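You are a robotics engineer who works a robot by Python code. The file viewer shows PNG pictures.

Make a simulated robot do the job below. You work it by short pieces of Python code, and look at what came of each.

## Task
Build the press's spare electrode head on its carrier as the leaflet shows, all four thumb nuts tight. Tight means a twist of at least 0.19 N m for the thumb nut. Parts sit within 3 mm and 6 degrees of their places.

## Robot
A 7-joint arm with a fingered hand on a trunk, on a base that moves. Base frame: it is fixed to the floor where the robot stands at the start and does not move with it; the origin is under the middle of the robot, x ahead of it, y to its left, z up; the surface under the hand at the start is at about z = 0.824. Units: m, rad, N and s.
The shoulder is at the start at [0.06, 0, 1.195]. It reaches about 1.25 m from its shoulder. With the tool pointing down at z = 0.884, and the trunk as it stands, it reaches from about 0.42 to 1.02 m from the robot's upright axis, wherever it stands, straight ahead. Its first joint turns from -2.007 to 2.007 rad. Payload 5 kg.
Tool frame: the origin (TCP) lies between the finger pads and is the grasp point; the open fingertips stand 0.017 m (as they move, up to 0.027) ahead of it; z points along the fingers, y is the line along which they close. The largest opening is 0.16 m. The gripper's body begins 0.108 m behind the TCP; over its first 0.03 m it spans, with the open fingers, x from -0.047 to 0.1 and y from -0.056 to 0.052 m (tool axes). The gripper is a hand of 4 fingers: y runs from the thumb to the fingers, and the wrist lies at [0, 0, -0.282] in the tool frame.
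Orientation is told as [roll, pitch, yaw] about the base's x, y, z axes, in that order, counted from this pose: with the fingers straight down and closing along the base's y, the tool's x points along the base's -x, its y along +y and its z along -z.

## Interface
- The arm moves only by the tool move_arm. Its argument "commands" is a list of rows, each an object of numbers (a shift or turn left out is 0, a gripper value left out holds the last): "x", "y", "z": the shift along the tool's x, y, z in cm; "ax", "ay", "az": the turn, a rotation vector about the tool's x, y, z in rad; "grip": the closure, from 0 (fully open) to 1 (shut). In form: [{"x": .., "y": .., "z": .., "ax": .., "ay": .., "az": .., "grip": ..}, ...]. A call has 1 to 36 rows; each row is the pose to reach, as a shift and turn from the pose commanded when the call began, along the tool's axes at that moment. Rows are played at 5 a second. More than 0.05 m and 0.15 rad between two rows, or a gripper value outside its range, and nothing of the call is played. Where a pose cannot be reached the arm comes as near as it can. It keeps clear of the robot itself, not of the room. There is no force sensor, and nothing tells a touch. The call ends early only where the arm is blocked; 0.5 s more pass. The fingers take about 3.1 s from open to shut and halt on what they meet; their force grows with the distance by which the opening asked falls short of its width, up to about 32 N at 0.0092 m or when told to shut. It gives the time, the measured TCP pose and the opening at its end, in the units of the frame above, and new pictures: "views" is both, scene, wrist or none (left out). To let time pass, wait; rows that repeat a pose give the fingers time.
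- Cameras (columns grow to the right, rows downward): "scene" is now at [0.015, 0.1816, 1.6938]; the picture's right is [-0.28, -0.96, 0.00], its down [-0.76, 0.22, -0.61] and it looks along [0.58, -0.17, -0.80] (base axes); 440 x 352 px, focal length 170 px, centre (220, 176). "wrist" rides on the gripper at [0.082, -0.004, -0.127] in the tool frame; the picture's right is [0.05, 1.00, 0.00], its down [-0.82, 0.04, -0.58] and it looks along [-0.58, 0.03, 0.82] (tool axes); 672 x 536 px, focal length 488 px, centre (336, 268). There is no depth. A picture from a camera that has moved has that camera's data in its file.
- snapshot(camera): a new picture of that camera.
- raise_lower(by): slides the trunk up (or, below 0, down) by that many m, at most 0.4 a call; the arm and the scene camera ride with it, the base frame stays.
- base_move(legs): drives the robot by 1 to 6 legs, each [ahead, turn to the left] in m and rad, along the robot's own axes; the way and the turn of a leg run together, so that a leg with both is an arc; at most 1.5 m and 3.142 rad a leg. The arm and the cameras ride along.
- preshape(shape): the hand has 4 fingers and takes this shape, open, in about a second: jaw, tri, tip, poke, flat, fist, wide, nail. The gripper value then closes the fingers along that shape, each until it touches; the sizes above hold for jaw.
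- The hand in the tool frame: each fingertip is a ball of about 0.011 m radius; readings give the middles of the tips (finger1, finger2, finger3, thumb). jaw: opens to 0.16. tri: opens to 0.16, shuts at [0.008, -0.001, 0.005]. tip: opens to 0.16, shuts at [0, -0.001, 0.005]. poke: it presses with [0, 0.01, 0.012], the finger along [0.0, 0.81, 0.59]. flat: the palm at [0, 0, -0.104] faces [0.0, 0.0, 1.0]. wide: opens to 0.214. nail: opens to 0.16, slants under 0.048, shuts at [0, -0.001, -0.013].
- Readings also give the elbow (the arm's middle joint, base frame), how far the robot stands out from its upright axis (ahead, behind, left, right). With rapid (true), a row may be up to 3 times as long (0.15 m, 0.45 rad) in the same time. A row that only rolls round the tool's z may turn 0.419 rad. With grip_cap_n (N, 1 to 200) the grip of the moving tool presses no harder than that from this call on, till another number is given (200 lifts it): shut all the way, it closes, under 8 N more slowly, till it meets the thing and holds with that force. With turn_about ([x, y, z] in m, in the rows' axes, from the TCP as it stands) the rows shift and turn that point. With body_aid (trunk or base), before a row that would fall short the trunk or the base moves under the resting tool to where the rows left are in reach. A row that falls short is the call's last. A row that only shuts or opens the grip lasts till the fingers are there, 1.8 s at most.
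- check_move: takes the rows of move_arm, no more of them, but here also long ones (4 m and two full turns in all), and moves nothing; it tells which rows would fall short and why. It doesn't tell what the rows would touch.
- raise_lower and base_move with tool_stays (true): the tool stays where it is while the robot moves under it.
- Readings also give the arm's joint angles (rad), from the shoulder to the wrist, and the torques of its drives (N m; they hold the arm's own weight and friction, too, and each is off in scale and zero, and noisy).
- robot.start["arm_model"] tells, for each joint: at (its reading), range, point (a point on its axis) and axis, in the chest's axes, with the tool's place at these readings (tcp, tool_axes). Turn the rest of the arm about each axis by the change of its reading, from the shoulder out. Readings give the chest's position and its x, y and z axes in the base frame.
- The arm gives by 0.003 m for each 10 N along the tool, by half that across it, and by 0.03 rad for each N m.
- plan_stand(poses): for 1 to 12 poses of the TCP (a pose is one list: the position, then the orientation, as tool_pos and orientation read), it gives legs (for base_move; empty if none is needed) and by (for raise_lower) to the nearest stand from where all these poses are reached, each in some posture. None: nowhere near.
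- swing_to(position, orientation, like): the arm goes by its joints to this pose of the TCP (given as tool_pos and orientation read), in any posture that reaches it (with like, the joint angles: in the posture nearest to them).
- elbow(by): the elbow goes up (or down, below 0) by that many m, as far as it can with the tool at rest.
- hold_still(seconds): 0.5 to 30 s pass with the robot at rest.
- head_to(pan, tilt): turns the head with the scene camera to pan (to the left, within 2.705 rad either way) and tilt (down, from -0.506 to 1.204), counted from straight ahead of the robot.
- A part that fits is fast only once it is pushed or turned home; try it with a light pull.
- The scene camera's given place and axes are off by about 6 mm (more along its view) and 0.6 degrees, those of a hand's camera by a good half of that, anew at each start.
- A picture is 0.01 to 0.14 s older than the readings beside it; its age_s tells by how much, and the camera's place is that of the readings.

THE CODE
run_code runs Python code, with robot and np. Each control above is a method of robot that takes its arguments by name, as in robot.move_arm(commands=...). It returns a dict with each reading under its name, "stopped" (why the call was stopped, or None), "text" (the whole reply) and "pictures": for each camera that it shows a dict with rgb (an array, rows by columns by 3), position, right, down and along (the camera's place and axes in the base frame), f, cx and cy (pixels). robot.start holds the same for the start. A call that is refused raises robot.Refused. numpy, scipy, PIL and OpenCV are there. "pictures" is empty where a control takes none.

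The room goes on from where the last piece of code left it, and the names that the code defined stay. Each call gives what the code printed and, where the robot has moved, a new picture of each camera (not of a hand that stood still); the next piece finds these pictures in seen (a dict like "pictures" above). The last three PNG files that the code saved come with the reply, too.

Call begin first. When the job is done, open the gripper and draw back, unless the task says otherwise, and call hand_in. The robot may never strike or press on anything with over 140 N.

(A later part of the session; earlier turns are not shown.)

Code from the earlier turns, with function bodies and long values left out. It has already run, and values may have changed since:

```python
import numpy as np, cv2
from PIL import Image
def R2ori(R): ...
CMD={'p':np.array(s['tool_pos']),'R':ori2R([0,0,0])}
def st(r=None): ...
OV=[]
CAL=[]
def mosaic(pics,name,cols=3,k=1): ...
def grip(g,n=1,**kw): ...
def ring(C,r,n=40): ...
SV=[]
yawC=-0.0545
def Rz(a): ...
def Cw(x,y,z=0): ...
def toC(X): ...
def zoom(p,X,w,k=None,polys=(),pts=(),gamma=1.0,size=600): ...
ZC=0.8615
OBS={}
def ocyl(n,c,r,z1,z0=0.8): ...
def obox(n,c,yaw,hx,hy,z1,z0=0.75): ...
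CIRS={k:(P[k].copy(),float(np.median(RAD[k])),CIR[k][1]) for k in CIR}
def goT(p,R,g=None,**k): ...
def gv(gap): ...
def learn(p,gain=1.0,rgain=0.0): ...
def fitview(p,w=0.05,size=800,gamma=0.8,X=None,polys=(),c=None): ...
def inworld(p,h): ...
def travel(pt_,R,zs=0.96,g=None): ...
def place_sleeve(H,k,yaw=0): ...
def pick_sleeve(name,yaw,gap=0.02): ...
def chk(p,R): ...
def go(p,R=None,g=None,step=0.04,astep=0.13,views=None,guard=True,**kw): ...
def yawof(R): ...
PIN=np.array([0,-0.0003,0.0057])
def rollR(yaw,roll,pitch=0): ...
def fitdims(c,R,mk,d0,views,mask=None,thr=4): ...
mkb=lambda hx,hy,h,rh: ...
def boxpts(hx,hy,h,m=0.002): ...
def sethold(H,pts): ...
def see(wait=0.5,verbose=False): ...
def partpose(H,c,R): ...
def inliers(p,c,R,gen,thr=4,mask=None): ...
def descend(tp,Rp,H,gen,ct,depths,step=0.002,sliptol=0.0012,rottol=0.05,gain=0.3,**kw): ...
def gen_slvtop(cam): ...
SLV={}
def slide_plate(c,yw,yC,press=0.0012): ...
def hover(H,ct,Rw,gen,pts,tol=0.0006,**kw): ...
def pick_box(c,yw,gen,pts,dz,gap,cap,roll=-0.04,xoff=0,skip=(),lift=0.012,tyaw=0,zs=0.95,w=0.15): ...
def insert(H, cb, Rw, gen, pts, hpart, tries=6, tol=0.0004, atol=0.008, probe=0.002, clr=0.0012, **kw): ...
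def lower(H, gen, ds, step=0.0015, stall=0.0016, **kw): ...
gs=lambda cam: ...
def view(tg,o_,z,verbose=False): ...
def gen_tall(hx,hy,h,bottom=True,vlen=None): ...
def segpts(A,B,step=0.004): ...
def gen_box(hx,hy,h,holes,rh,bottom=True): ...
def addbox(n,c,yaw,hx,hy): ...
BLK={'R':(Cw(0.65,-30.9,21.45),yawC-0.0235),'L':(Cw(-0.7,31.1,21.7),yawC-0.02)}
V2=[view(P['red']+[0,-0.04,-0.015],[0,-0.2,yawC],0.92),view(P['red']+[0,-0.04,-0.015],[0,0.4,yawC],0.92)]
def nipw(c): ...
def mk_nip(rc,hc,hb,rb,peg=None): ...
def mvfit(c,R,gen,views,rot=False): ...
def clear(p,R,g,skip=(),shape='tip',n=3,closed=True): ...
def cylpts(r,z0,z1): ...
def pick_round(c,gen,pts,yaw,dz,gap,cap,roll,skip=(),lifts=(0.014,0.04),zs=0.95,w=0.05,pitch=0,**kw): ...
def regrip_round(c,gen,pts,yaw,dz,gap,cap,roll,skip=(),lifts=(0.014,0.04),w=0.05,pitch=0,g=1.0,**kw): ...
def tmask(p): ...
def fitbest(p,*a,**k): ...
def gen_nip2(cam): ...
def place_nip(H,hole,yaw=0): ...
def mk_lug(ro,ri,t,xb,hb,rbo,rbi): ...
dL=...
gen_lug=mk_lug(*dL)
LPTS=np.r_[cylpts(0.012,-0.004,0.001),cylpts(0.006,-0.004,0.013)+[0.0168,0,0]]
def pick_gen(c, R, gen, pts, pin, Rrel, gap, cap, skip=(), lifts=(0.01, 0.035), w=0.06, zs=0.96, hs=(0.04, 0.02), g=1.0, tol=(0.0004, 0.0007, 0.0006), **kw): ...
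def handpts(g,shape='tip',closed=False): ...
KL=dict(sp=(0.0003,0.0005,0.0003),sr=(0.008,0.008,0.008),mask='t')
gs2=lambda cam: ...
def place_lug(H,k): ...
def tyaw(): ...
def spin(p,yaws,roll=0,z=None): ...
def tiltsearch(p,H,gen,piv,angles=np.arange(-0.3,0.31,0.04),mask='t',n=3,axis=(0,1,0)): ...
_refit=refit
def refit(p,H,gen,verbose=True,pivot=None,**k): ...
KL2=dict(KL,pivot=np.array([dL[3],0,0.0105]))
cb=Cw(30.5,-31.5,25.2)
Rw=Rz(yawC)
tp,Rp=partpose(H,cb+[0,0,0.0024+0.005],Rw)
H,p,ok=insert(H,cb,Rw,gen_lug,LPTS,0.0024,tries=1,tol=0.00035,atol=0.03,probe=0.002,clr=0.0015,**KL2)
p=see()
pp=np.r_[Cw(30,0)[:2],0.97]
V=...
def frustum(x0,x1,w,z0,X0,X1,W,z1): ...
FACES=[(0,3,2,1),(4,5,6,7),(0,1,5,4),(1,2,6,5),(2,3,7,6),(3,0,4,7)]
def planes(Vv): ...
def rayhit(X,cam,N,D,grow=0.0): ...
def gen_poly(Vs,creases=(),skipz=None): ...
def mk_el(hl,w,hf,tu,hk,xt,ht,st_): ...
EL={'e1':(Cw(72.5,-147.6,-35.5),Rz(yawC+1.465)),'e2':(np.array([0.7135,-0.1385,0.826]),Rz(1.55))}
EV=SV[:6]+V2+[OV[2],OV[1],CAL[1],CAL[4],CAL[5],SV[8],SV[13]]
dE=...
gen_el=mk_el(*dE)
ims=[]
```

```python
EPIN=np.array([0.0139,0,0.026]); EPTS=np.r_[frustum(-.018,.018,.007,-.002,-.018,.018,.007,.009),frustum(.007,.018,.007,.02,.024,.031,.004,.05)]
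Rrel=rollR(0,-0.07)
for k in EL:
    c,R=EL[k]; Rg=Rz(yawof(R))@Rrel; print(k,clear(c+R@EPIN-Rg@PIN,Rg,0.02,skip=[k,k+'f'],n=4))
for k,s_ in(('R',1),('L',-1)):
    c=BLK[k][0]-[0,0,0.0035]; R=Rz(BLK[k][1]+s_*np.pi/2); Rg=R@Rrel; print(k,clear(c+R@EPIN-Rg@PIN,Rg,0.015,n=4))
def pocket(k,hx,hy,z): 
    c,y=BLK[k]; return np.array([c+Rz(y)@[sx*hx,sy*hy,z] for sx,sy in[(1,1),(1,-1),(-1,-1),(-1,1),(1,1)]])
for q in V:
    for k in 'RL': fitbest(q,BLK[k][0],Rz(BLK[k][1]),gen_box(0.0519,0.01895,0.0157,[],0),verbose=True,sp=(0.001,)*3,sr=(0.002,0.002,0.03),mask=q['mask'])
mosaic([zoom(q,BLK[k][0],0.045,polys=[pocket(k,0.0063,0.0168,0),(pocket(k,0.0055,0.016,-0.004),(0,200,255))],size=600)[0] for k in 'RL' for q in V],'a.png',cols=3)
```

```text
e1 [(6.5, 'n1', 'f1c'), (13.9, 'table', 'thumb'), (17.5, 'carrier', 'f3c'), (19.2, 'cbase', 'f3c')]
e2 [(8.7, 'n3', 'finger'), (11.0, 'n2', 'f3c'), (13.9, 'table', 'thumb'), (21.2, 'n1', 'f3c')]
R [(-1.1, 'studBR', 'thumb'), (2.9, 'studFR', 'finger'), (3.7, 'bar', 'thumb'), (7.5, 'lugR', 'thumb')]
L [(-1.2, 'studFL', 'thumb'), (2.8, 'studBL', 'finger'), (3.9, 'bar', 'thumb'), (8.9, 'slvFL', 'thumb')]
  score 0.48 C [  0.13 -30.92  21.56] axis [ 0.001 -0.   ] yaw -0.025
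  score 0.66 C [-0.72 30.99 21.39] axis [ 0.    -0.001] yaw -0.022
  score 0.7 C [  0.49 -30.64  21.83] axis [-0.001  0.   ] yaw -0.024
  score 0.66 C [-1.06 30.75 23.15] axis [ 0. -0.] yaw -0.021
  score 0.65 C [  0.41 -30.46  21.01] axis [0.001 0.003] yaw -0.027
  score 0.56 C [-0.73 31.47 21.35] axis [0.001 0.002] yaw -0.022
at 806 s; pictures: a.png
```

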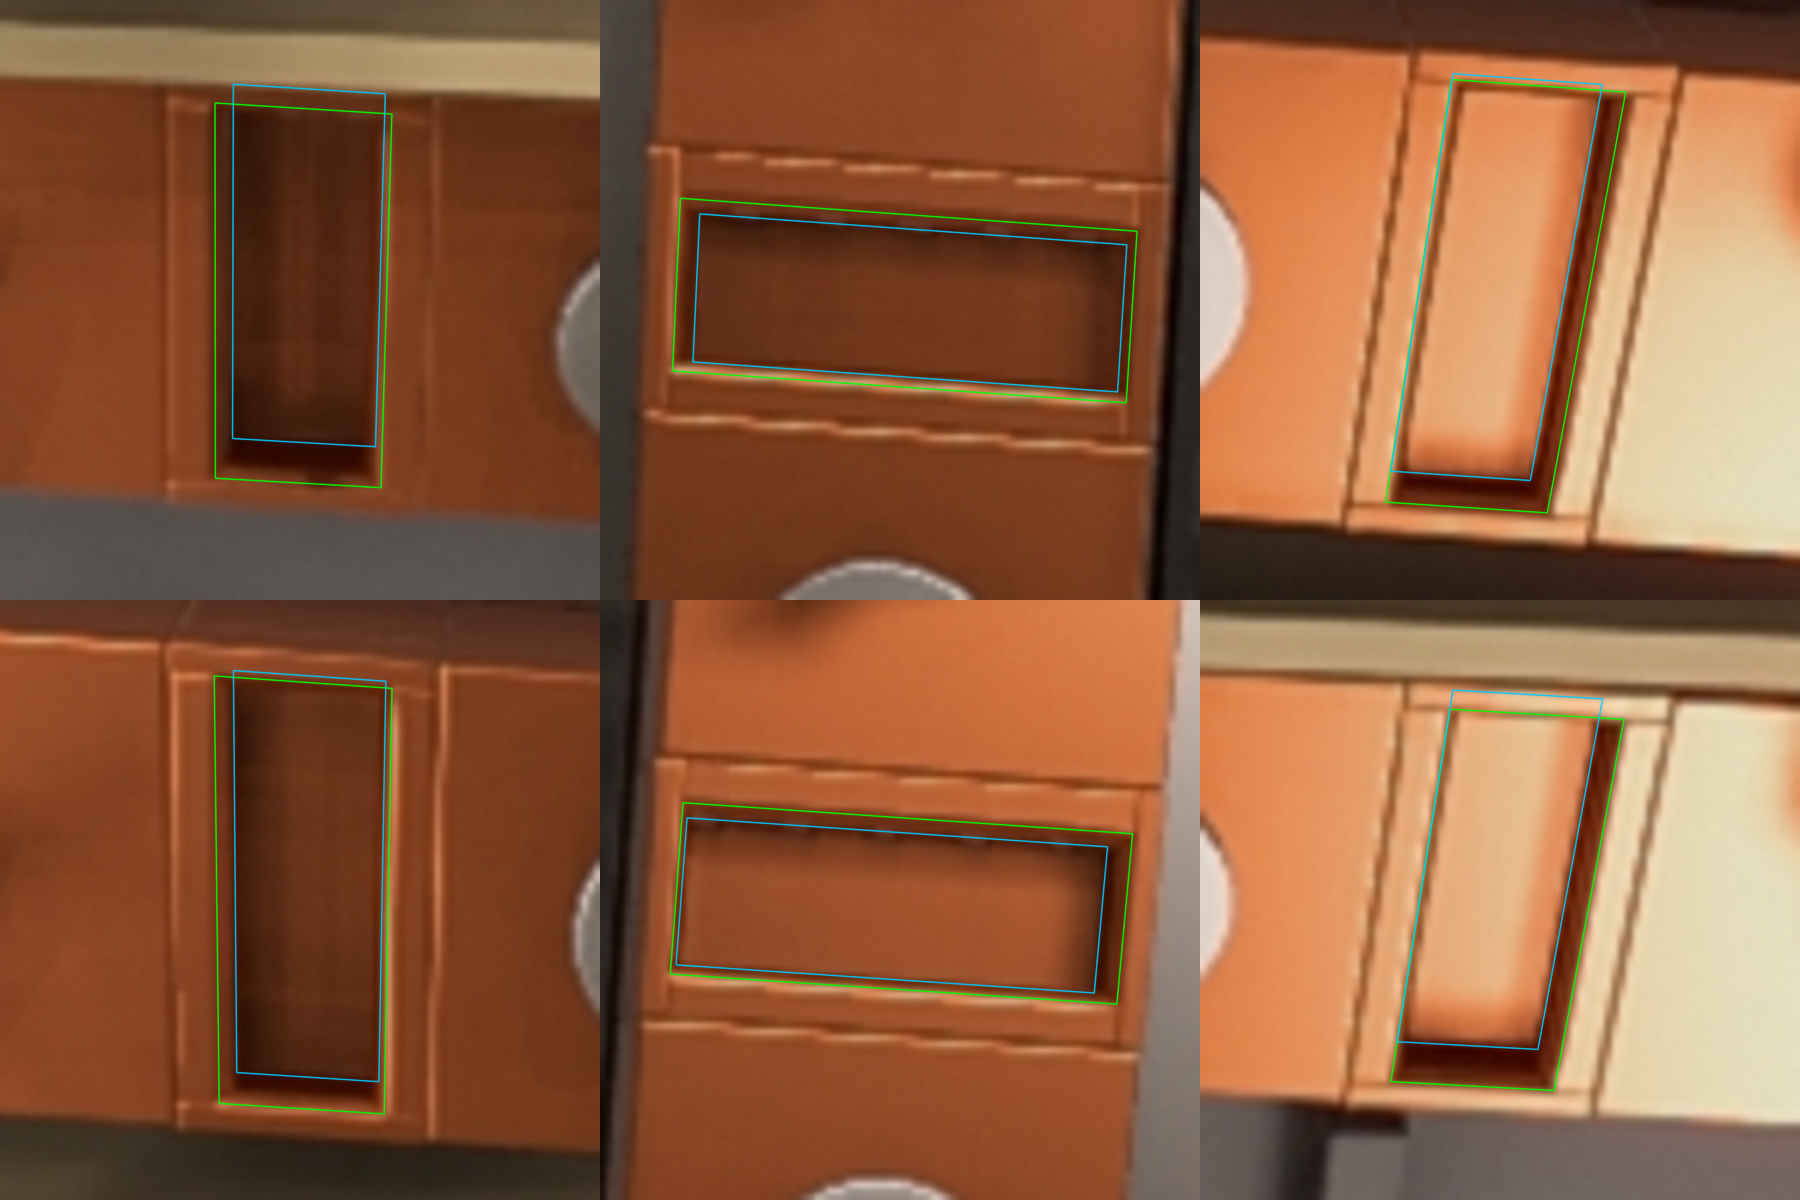

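```python
import inspect
print(EPTS.shape, EPIN, EL)
for k,v in CIRS.items(): print(k,v)
for k in ['n1','n2','n3','n4','g1','g2','e1','e1f','tray','temples','tholder','hinges','lenses','holder','holdR','holdB','post1','post2']: print(k,OBS[k])
p=see(); Image.fromarray(p['rgb']).save('a.png')
s=robot.snapshot(camera='scene')['pictures']['scene']; Image.fromarray(s['rgb']).resize((1320,1056),Image.BICUBIC).save('b.png')
```

```text
(16, 3) [0.0139 0.     0.026 ] {'e1': (array([ 0.69857512, -0.07271471,  0.82635356]), array([[ 0.1563874 , -0.98769579,  0.        ],
       [ 0.98769579,  0.1563874 ,  0.        ],
       [ 0.        ,  0.        ,  1.        ]])), 'e2': (array([ 0.71287885, -0.13791747,  0.82634815]), array([[ 0.05554622, -0.99845612,  0.        ],
       [ 0.99845612,  0.05554622,  0.        ],
       [ 0.        ,  0.        ,  1.        ]]))}
g1R (array([0.81111407, 0.2060004 , 0.84026337]), 0.0033230631049384943, 1)
g1L (array([0.8143121 , 0.26585173, 0.84032833]), 0.0032748404076791073, 1)
g2R (array([0.85314111, 0.20471907, 0.84024098]), 0.0033250811204556295, 1)
g2L (array([0.85626473, 0.26456069, 0.84030509]), 0.0032661892558316225, 1)
n1 (array([ 0.60420234, -0.04905741,  0.84595754]), 0.003287298291679506, 1)
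n2 (array([ 0.65152083, -0.08869374,  0.84608807]), 0.003186009192873676, 1)
n3 (array([ 0.6602087 , -0.12900731,  0.84606479]), 0.0033711737570324726, 1)
n4 (array([ 0.77207948, -0.07645945,  0.84603339]), 0.00324083000164788, 1)
tipFR (array([0.60290521, 0.04915571, 0.9074    ]), 0.00208, 0)
tipFL (array([0.60628254, 0.11106365, 0.9074    ]), 0.00208, 0)
tipBR (array([0.66281613, 0.04588732, 0.9074    ]), 0.00208, 0)
tipBL (array([0.66619345, 0.10779527, 0.9074    ]), 0.00208, 0)
holdR (array([ 0.82990101, -0.06041848,  0.8381    ]), 0.00448, 1)
n1 ('c', array([ 0.60420234, -0.04905741]), 0.0132, 0.8, 0.846)
n2 ('c', array([ 0.65152083, -0.08869374]), 0.0132, 0.8, 0.846)
n3 ('c', array([ 0.6602087 , -0.12900731]), 0.0132, 0.8, 0.846)
n4 ('c', array([ 0.77207948, -0.07645945]), 0.0132, 0.8, 0.846)
g1 ('b', array([0.81271308, 0.23592607]), np.float64(1.5174141747604026), 0.04, 0.008, 0.75, np.float64(0.8402958491756587))
g2 ('b', array([0.85470292, 0.23463988]), np.float64(1.5186455328268793), 0.04, 0.008, 0.75, np.float64(0.8402730366346532))
e1 ('b', array([ 0.7005, -0.057 ]), -0.15, 0.006, 0.013, 0.75, 0.874)
e1f ('b', array([ 0.699, -0.073]), -0.15, 0.005, 0.016, 0.75, 0.834)
tray ('b', array([0.82127168, 0.06828903]), -0.0545, 0.042, 0.066, 0.75, 0.846)
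temples ('b', array([0.7561896 , 0.41735252]), -0.0545, 0.052, 0.075, 0.75, 0.965)
tholder ('b', array([0.76590238, 0.41181522]), -0.0545, 0.043, 0.082, 0.75, 0.832)
hinges ('b', array([0.61113252, 0.42025854]), -0.0545, 0.034, 0.072, 0.75, 0.842)
lenses ('b', array([ 0.7298583 , -0.37739313]), -0.0545, 0.16, 0.19, 0.75, 0.85)
holder ('b', array([0.74718185, 0.07233093]), -0.0545, 0.014, 0.042, 0.75, 0.84)
holdR ('c', array([ 0.83007503, -0.06033689]), 0.009, 0.8, 0.8381)
holdB ('c', array([ 0.82565277, -0.14009888]), 0.009, 0.8, 0.8381)
post1 ('b', array([0.73794396, 0.41334046]), -0.0545, 0.008, 0.07, 0.75, 0.858)
post2 ('b', array([0.79386081, 0.41028997]), -0.0545, 0.008, 0.07, 0.75, 0.858)
at 806 s; pictures: scene, wrist, a.png, b.png
```

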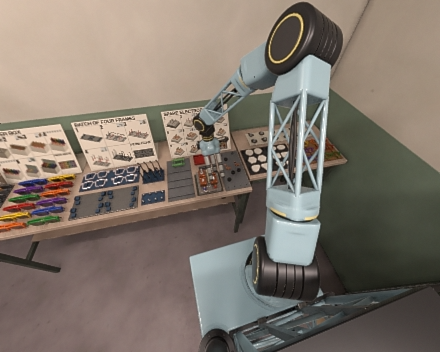

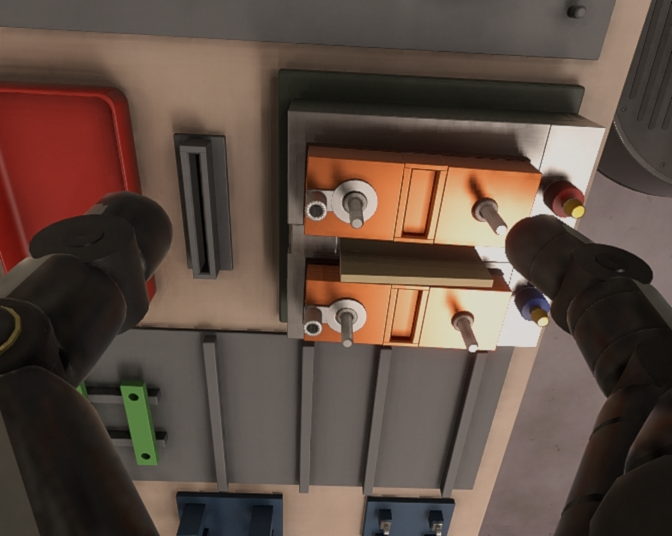

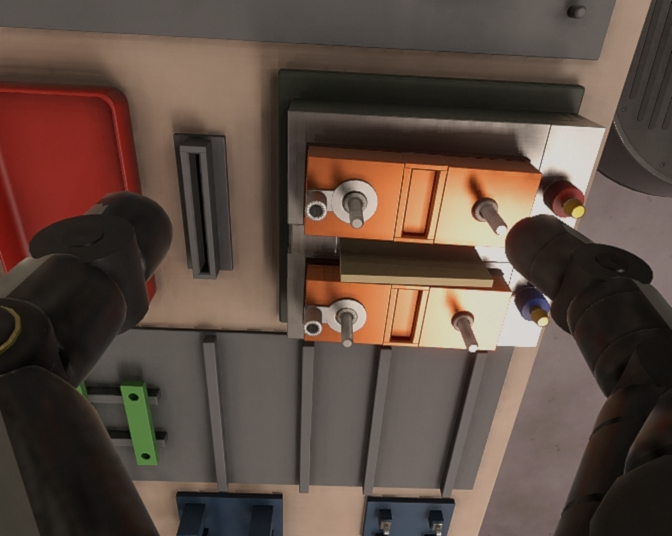

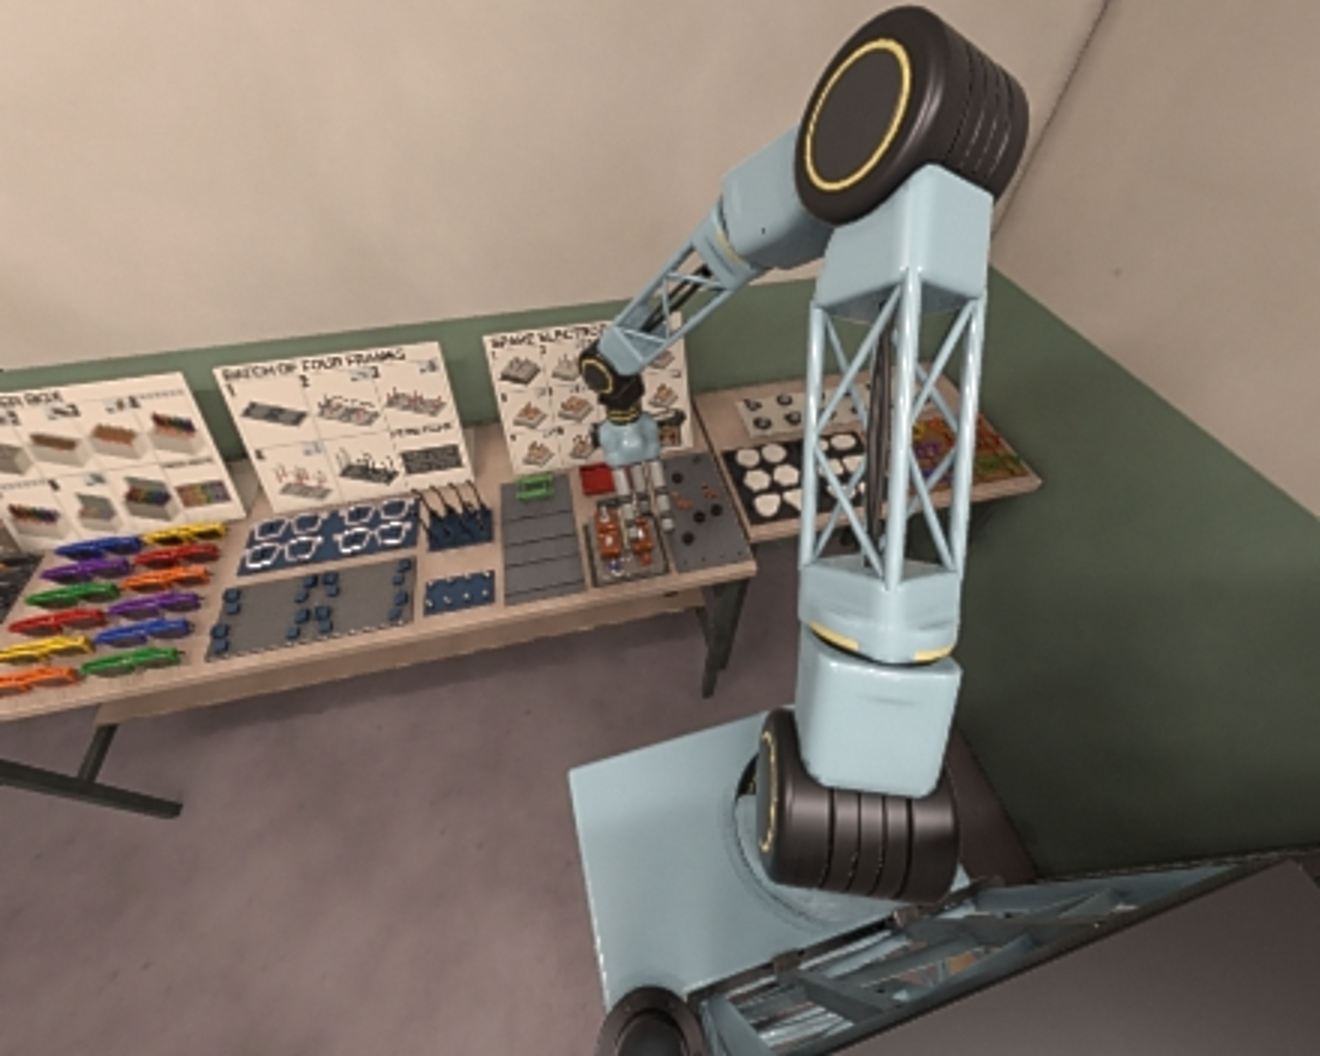

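```python
EPIN=np.array([0.0153,0,0.028])
H,gp,Rg,ims=pick_gen(*EL['e1'],gen_el,EPTS,EPIN,Rrel,0.022,8,skip=('e1','e1f'),lifts=(0.008,0.035),w=0.08,mask='t')
mosaic(ims,'a.png',cols=2); st()
```

```text
[(7.2, 'n1', 'f1c'), (15.8, 'table', 'thumb'), (16.3, 'carrier', 'f3c'), (20.4, 'cbase', 'f3c')]
  pre [-1.12  0.32  1.1 ] 0.52
  pre [-0.16  0.36  0.11] 0.55
0.0063 [[0.029, 0.1032, 0.0012], [0.0001, 0.0112, 0.0064], [-0.03, 0.1041, 0.0007], [0.0, -0.0163, 0.0032]]
  score 0.58 C [  73.   -147.    -35.07] axis [-0.002 -0.025] yaw 1.459
  score 0.58 C [  73.82 -145.87  -28.67] axis [-0.004 -0.035] yaw 1.465
[14.05380039 -2.66292565 34.09461052] [ 0.04052045  0.06762815 -0.99688742] 0.0062
  score 0.6 C [  72.24 -146.11   -1.16] axis [-0.006 -0.039] yaw 1.464
[13.81925201 -2.5793584  34.72037951] [ 0.04422809  0.06857088 -0.9966654 ] 0.0062
t 819.4 pos [0.6998, -0.0589, 0.8952] ori [0.069, 0.005, 1.414] gap 0.0062 q [0.545, 0.845, 0.616, 1.808, -0.658, 0.784, -2.557] cmd [ 0.7006 -0.0584  0.8935]
at 819 s; pictures: scene, wrist, a.png
```

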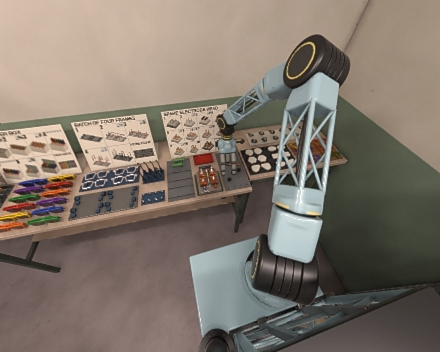

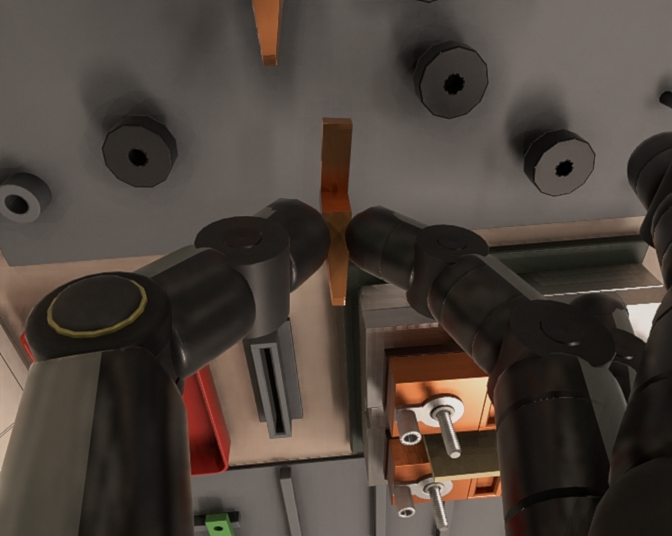

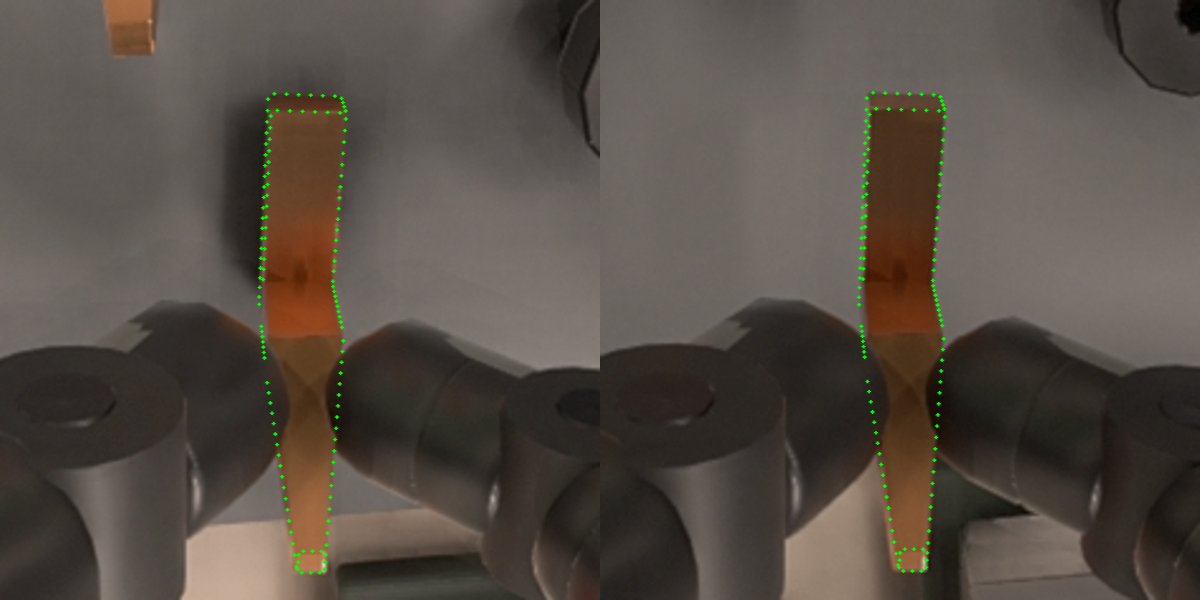

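```python
cb=Cw(0.5,-30.8,21.6); Rw=Rz(BLK['R'][1]+np.pi/2)
tp,Rp=partpose(H,cb-[0,0,0.004],Rw); print(R2ori(Rp),toC(tp)); 
for g_ in (0.0063,0.012,0.015,0.02): print(g_,clear(tp,Rp,g_,n=4))
go(np.r_[CMD['p'][:2],0.965],step=0.02)
tp,Rp=partpose(H,cb+[0,0,0.004],Rw); goT(np.r_[tp[:2],0.965],Rp,step=0.025)
H,p=hover(H,cb+[0,0,0.004],Rw,gen_el,EPTS,mask='t',sp=(0.0007,)*3)
mosaic([fitview(p,0.08,900,polys=[(pocket('R',0.0063,0.0168,0),(0,0,255)),(pocket('R',0.0055,0.016,-0.004),(0,255,255))]),zoom(p,p['fit'][0]+[0,0,0.012],0.08,size=900)[0]],'a.png',cols=2)
```

```text
[0.06869205 0.04424252 1.4982873 ] [  0.586238   -15.45351049  51.77027059]
0.0063 [(3.3, 'studBR', 'thumb'), (3.4, 'bar', 'thumb'), (6.6, 'studFR', 'finger'), (11.2, 'lugR', 'thumb')]
0.012 [(1.7, 'studBR', 'thumb'), (3.4, 'bar', 'thumb'), (5.3, 'studFR', 'finger'), (10.4, 'lugR', 'thumb')]
0.015 [(1.0, 'studBR', 'thumb'), (3.4, 'bar', 'thumb'), (4.8, 'studFR', 'finger'), (10.0, 'lugR', 'thumb')]
0.02 [(0.0, 'studBR', 'thumb'), (3.3, 'bar', 'thumb'), (3.9, 'studFR', 'finger'), (9.5, 'lugR', 'thumb')]
  score 0.57 C [  0.23 -30.78  31.35] axis [-0.012  0.005] yaw 1.545
 servo 0 [-1.04 -0.85  1.41] [-1.8  1.2  1.7] sd [0.04 0.06 0.09]
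 servo 1 [ 0.3  -0.17  0.12] [-1.7  1.2  1.9] sd [0.04 0.06 0.09]
  score 0.51 C [  0.8  -31.09  26.55] axis [ 0.004 -0.014] yaw 1.545
at 827 s; pictures: scene, wrist, a.png
```

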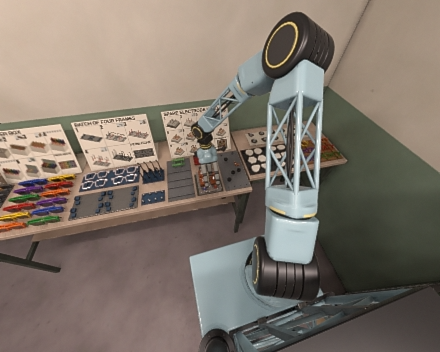

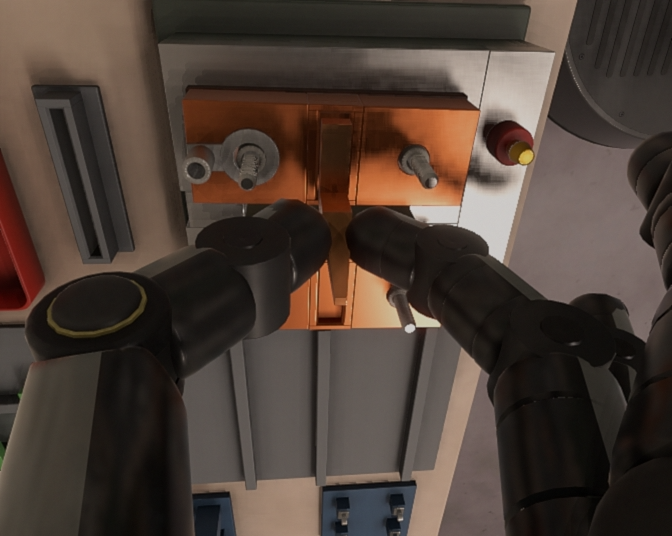

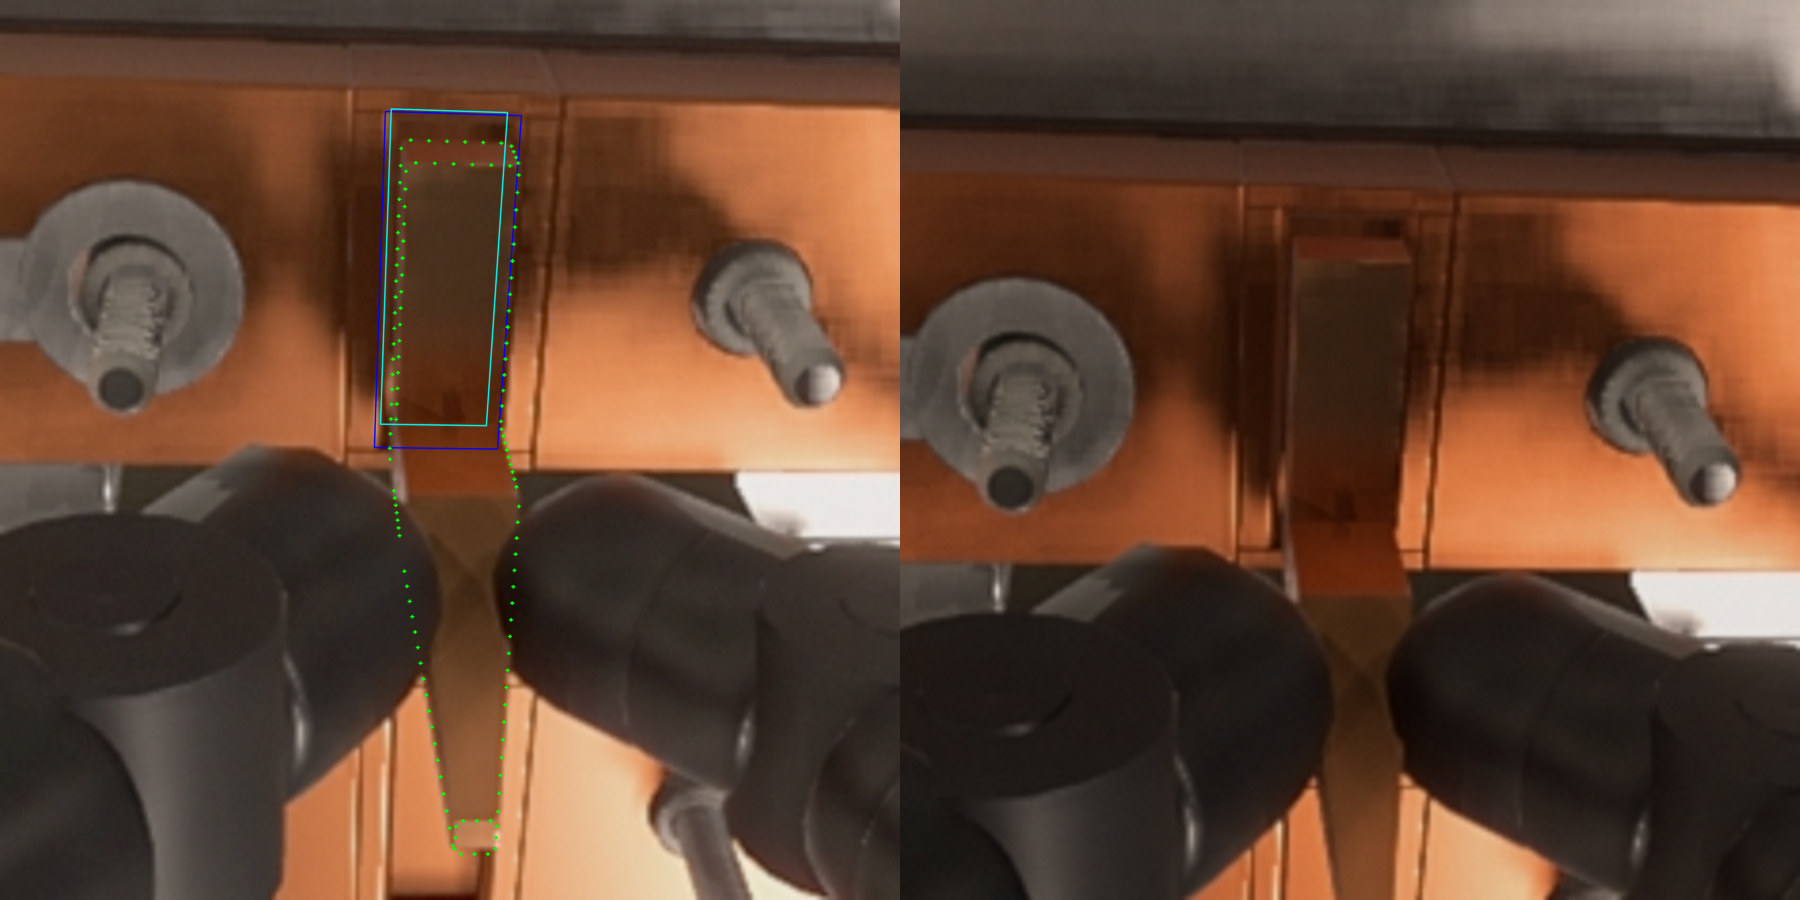

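```python
Hm=(np.array([0.01385,-0.00258,0.0346]),H[1])
print(H[0]*1000,H[1][:,2])
b=CMD['p'].copy(); ims=[]
for d in (0.003,0.0055,0.0075):
    go(b-[0,0,d],step=0.0012); p=see(); h,c,R=refit(p,H,gen_el,verbose=False,mask='t',sp=(0.0007,)*3)
    print(d,'pred',toC(inworld(p,H)[0]).round(2),'fit',toC(c).round(2),R[:2,2].round(3),round(yawof(R)-yawC,3),round(p['score'],2),p['gap'])
    ims.append(fitview(p,0.08,640))
    if np.linalg.norm(h[1][:,2]-H[1][:,2])>0.05: break
mosaic(ims,'a.png',cols=3)
```

```text
[13.98919699 -2.85104876 33.30531192] [ 0.06209058  0.07686234 -0.9951065 ]
0.003 pred [  0.92 -31.07  23.26] fit [  0.92 -31.11  23.31] [ 0.007 -0.015] 1.547 0.46 0.0064
0.0055 pred [  1.2  -30.99  20.09] fit [  1.   -31.18  20.53] [ 0.002 -0.019] 1.542 0.47 0.006
0.0075 pred [  1.12 -30.9   18.89] fit [  0.89 -31.04  19.32] [ 0.   -0.02] 1.544 0.44 0.006
at 831 s; pictures: scene, wrist, a.png
```

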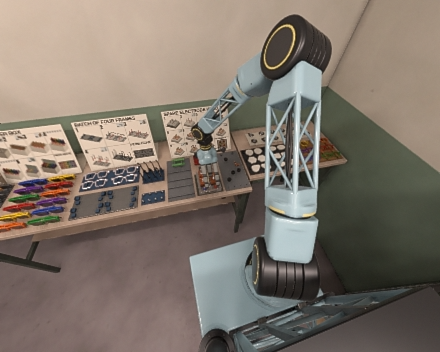

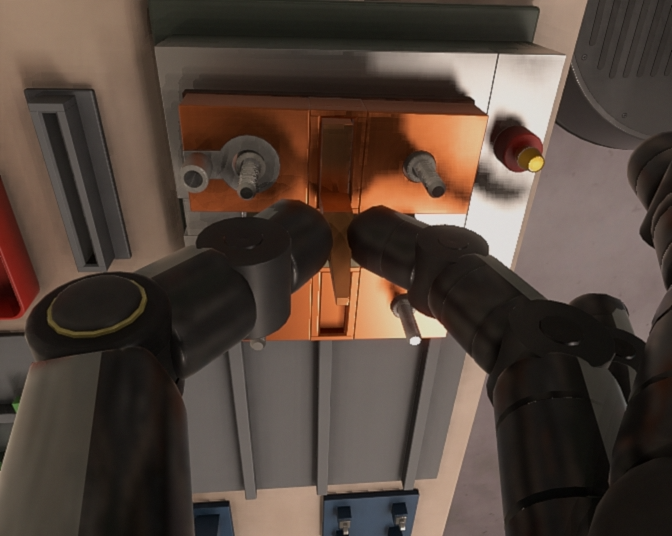

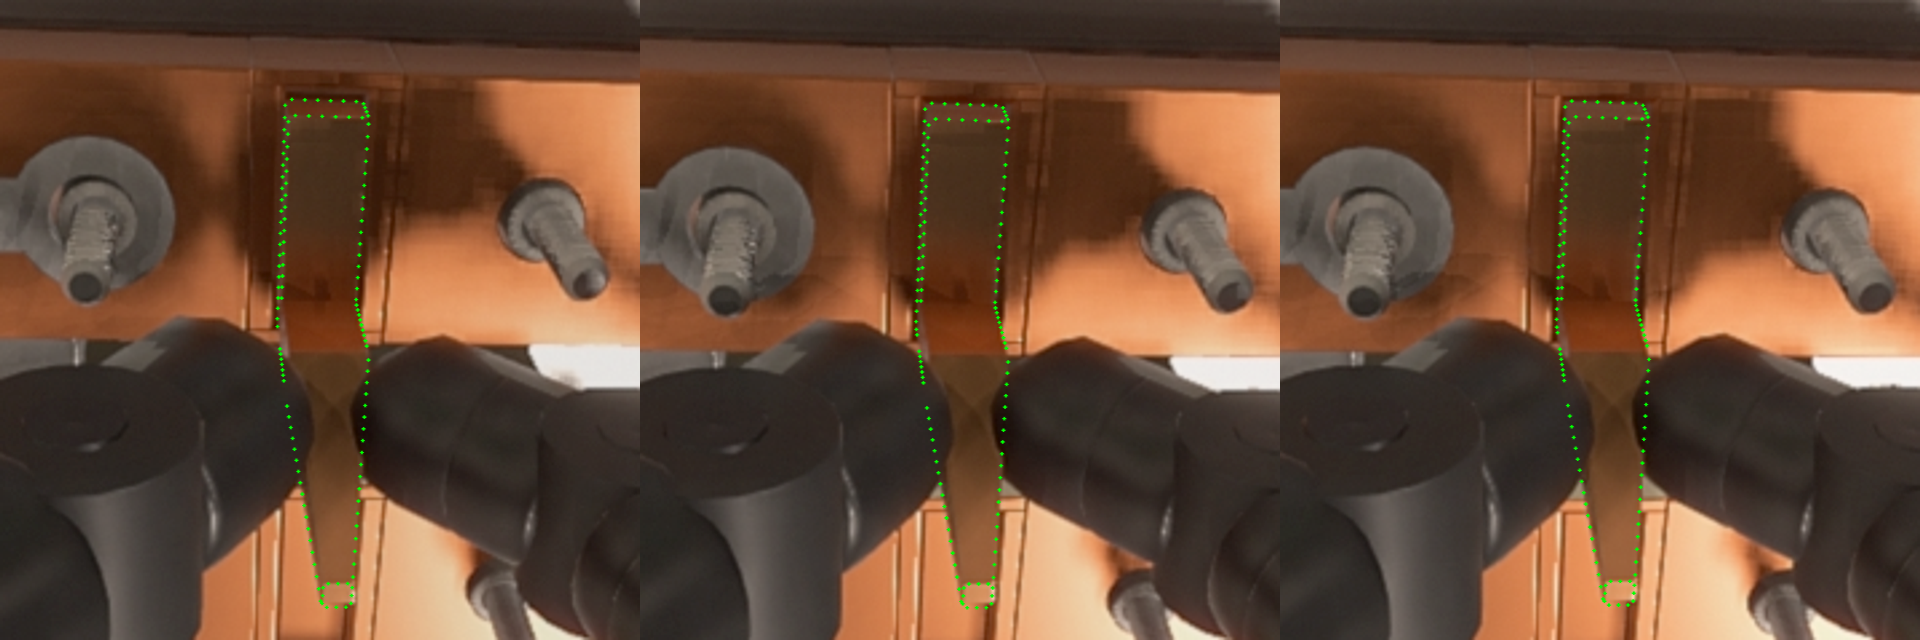

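```python
go(CMD['p']-[0,0,0.001],step=0.001); p=see(); h,c,R=refit(p,H,gen_el,verbose=False,mask='t',sp=(0.0007,)*3); print('pred',toC(inworld(p,H)[0]).round(2),'fit',toC(c).round(2),R[:2,2].round(3),p['gap'])
grip(gv(0.015),3); sethold(None,None); p=see(); print(p['gap'],p['tips'].tolist())
c,R=fitbest(p,c,R,gen_el,sp=(0.001,)*3,mask='t',verbose=True); ims=[fitview(p,0.08,640)]
go(CMD['p']+[0,0,0.03],step=0.005); grip(gv(0.08),1); p=see(); c,R=fitbest(p,c,R,gen_el,sp=(0.001,)*3,mask='t',verbose=True); ims.append(fitview(p,0.08,640))
EL['R']=(c,R)
mosaic(ims,'a.png',cols=2)
```

```text
pred [  1.22 -30.81  18.41] fit [  0.86 -30.94  19.02] [-0.001 -0.013] 0.0061
0.0153 [[0.0301, 0.1239, -0.0153], [-0.0002, 0.0177, 0.0059], [-0.0304, 0.1241, -0.015], [0.0004, -0.0201, 0.0032]]
  score 0.48 C [  0.91 -30.9   19.91] axis [ 0.002 -0.035] yaw 1.537
  score 0.49 C [  1.1  -30.85  20.78] axis [ 0.004 -0.042] yaw 1.549
at 838 s; pictures: scene, wrist, a.png
```

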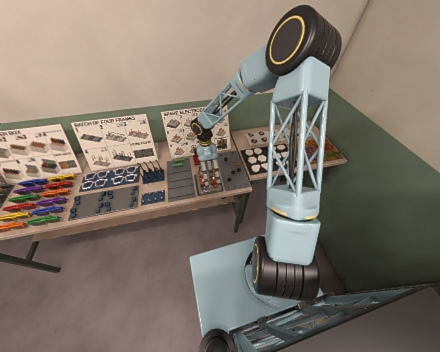

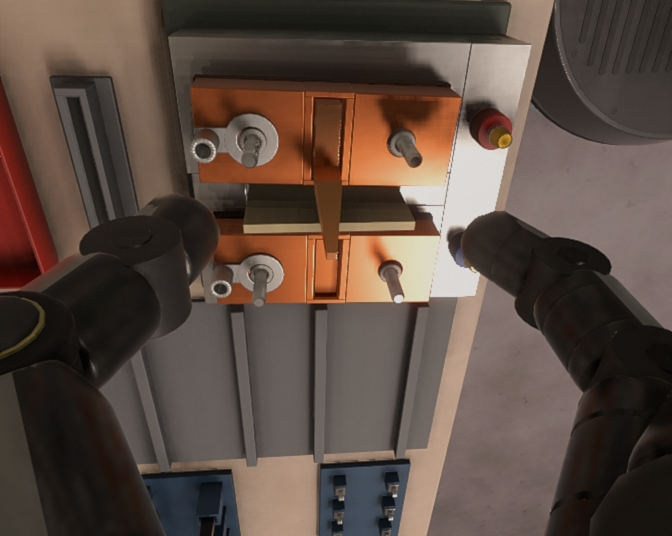

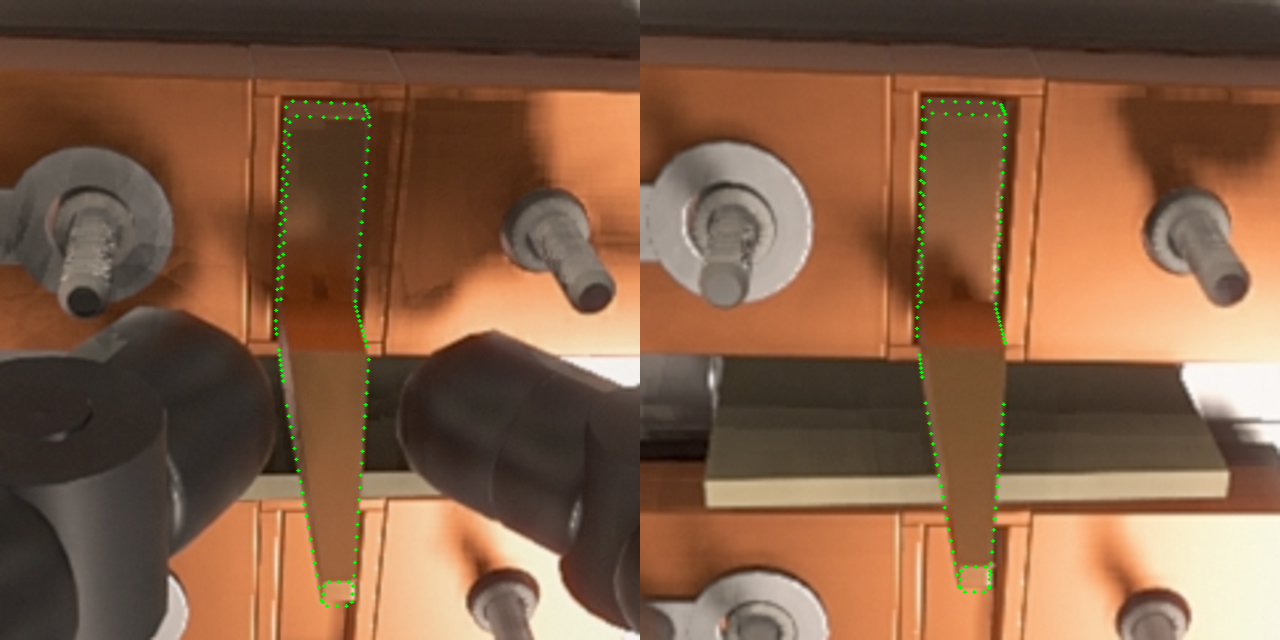

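```python
pA=p
def elobs(k,c,R):
    yw=yawof(R); obox('el'+k+'f',c,yw,0.0155,0.005,c[2]+0.0075); obox('el'+k+'u',c+R@[0.0122,0,0],yw,0.0033,0.005,c[2]+0.0235)
    for i,(x,z,hx,hy) in enumerate([(0.0152,0.030,0.004,0.0046),(0.0192,0.036,0.004,0.0038),(0.023,0.042,0.0035,0.003),(0.0265,0.0477,0.003,0.0023)]): obox('el%s%d'%(k,i),c+R@[x,0,0],yw,hx,hy,c[2]+z)
elobs('R',Cw(0.9,-30.9,17.8),Rz(yawC+1.547))
grip(gv(0.11),1)
tg=Cw(0,-20,30)
pB=view(tg,[0,0.1,0.4],0.965)
pC=view(tg,[0,0.25,-0.1],0.965)
c,R,e=mvfit(Cw(0.9,-30.9,18.2),Rz(yawC+1.547),gen_el,[pA,pB,pC],rot=True); print(toC(c),yawof(R)-yawC,e)
ims=[]
for q in (pA,pB,pC): q['fit']=(c,R,gen_el); ims.append(fitview(q,0.08,640))
mosaic(ims,'a.png',cols=3)
```

```text
[  0.84140018 -30.47435759  17.66695784] 1.5464072475434485 0.31599117642431773
at 844 s; pictures: scene, wrist, a.png
```

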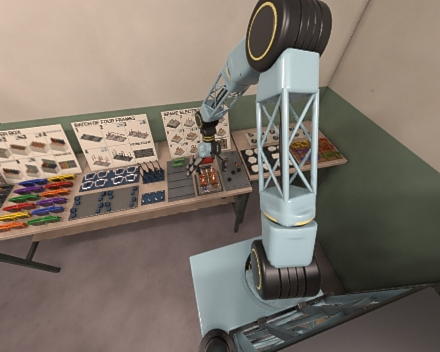

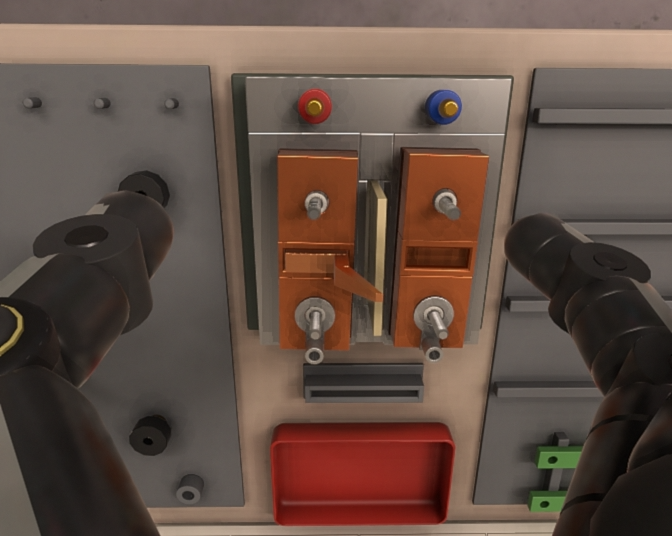

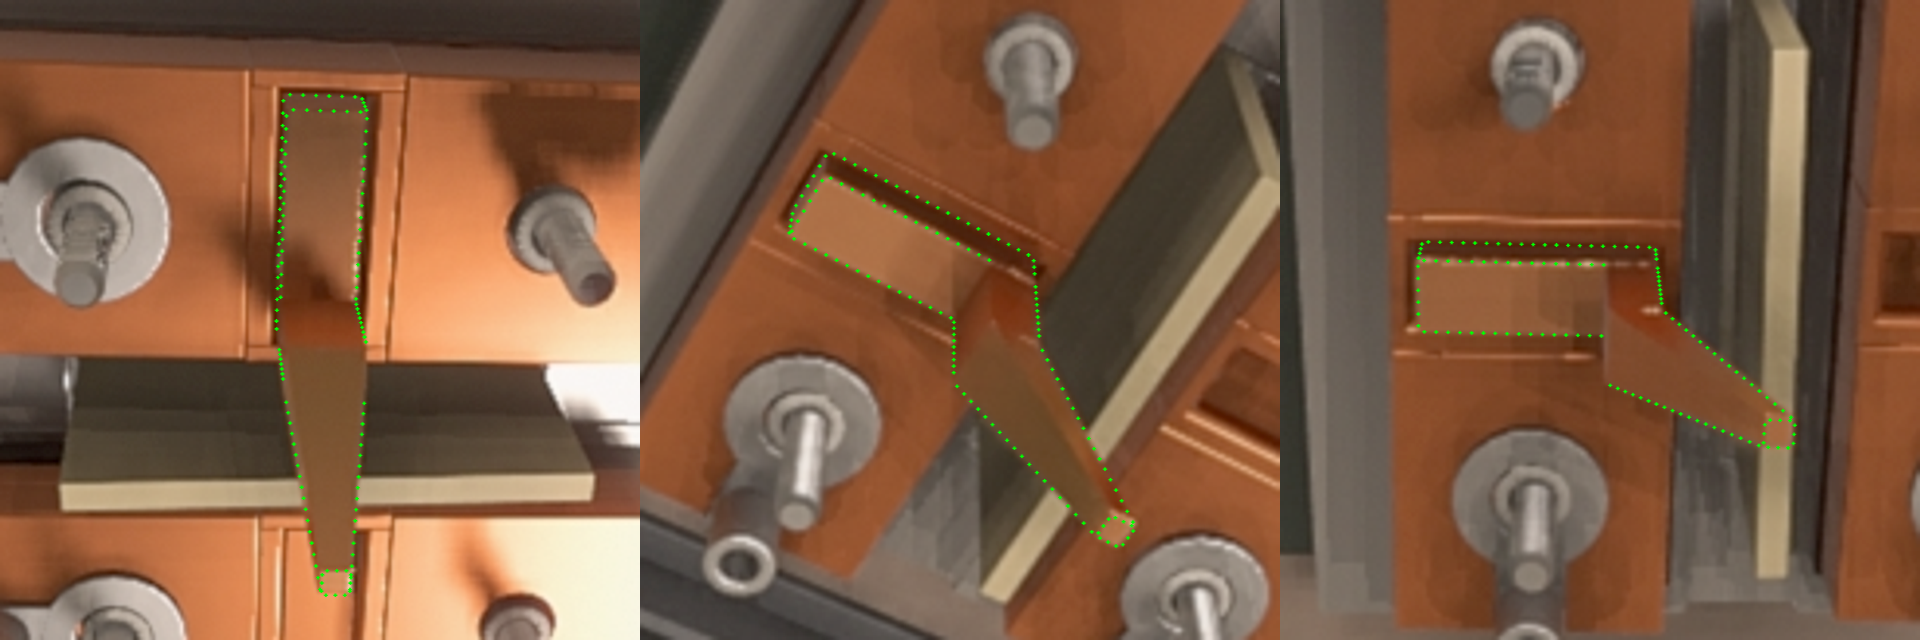

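```python
EL['R']=(c,R); elobs('R',c,R)
go(np.r_[CMD['p'][:2],0.97])
H,gp,Rg,ims=pick_gen(*EL['e2'],gen_el,EPTS,EPIN,Rrel,0.022,8,skip=('e2','e2f'),lifts=(0.008,0.035),w=0.08,mask='t',zs=0.97)
mosaic(ims,'a.png',cols=2); st()
```

```text
[(10.2, 'n3', 'finger'), (11.6, 'n2', 'f3c'), (15.8, 'table', 'thumb'), (21.3, 'n1', 'f3c')]
  pre [-0.7  -1.22 -0.12] 0.55
  pre [-0.13 -0.23  0.72] 0.57
  pre [-0.16 -0.23  0.72] 0.57
  pre [-0.13 -0.23  0.73] 0.56
  pre [ 0.2   0.73 -1.58] 0.56
0.0051 [[0.0305, 0.1062, 0.0003], [0.0005, 0.0118, 0.0063], [-0.03, 0.0977, 0.0032], [0.0, -0.0164, 0.0035]]
  score 0.6 C [  90.67 -212.36  -34.19] axis [-0.01  -0.025] yaw 1.563
  score 0.61 C [  91.61 -210.92  -27.42] axis [-0.021 -0.044] yaw 1.563
[14.91396167 -3.37611046 33.45919637] [ 0.04073656  0.08472304 -0.99557146] 0.0051
  score 0.6 C [  92.31 -210.26   -1.24] axis [-0.018 -0.047] yaw 1.565
[14.83809328 -3.35025394 33.48462782] [ 0.04260385  0.08397997 -0.99555626] 0.005
t 861.8 pos [0.7137, -0.1233, 0.8929] ori [0.069, -0.008, 1.514] gap 0.005 q [0.637, 0.881, 0.634, 1.742, -0.674, 0.826, -2.754] cmd [ 0.7136 -0.1232  0.8933]
at 862 s; pictures: scene, wrist, a.png
```

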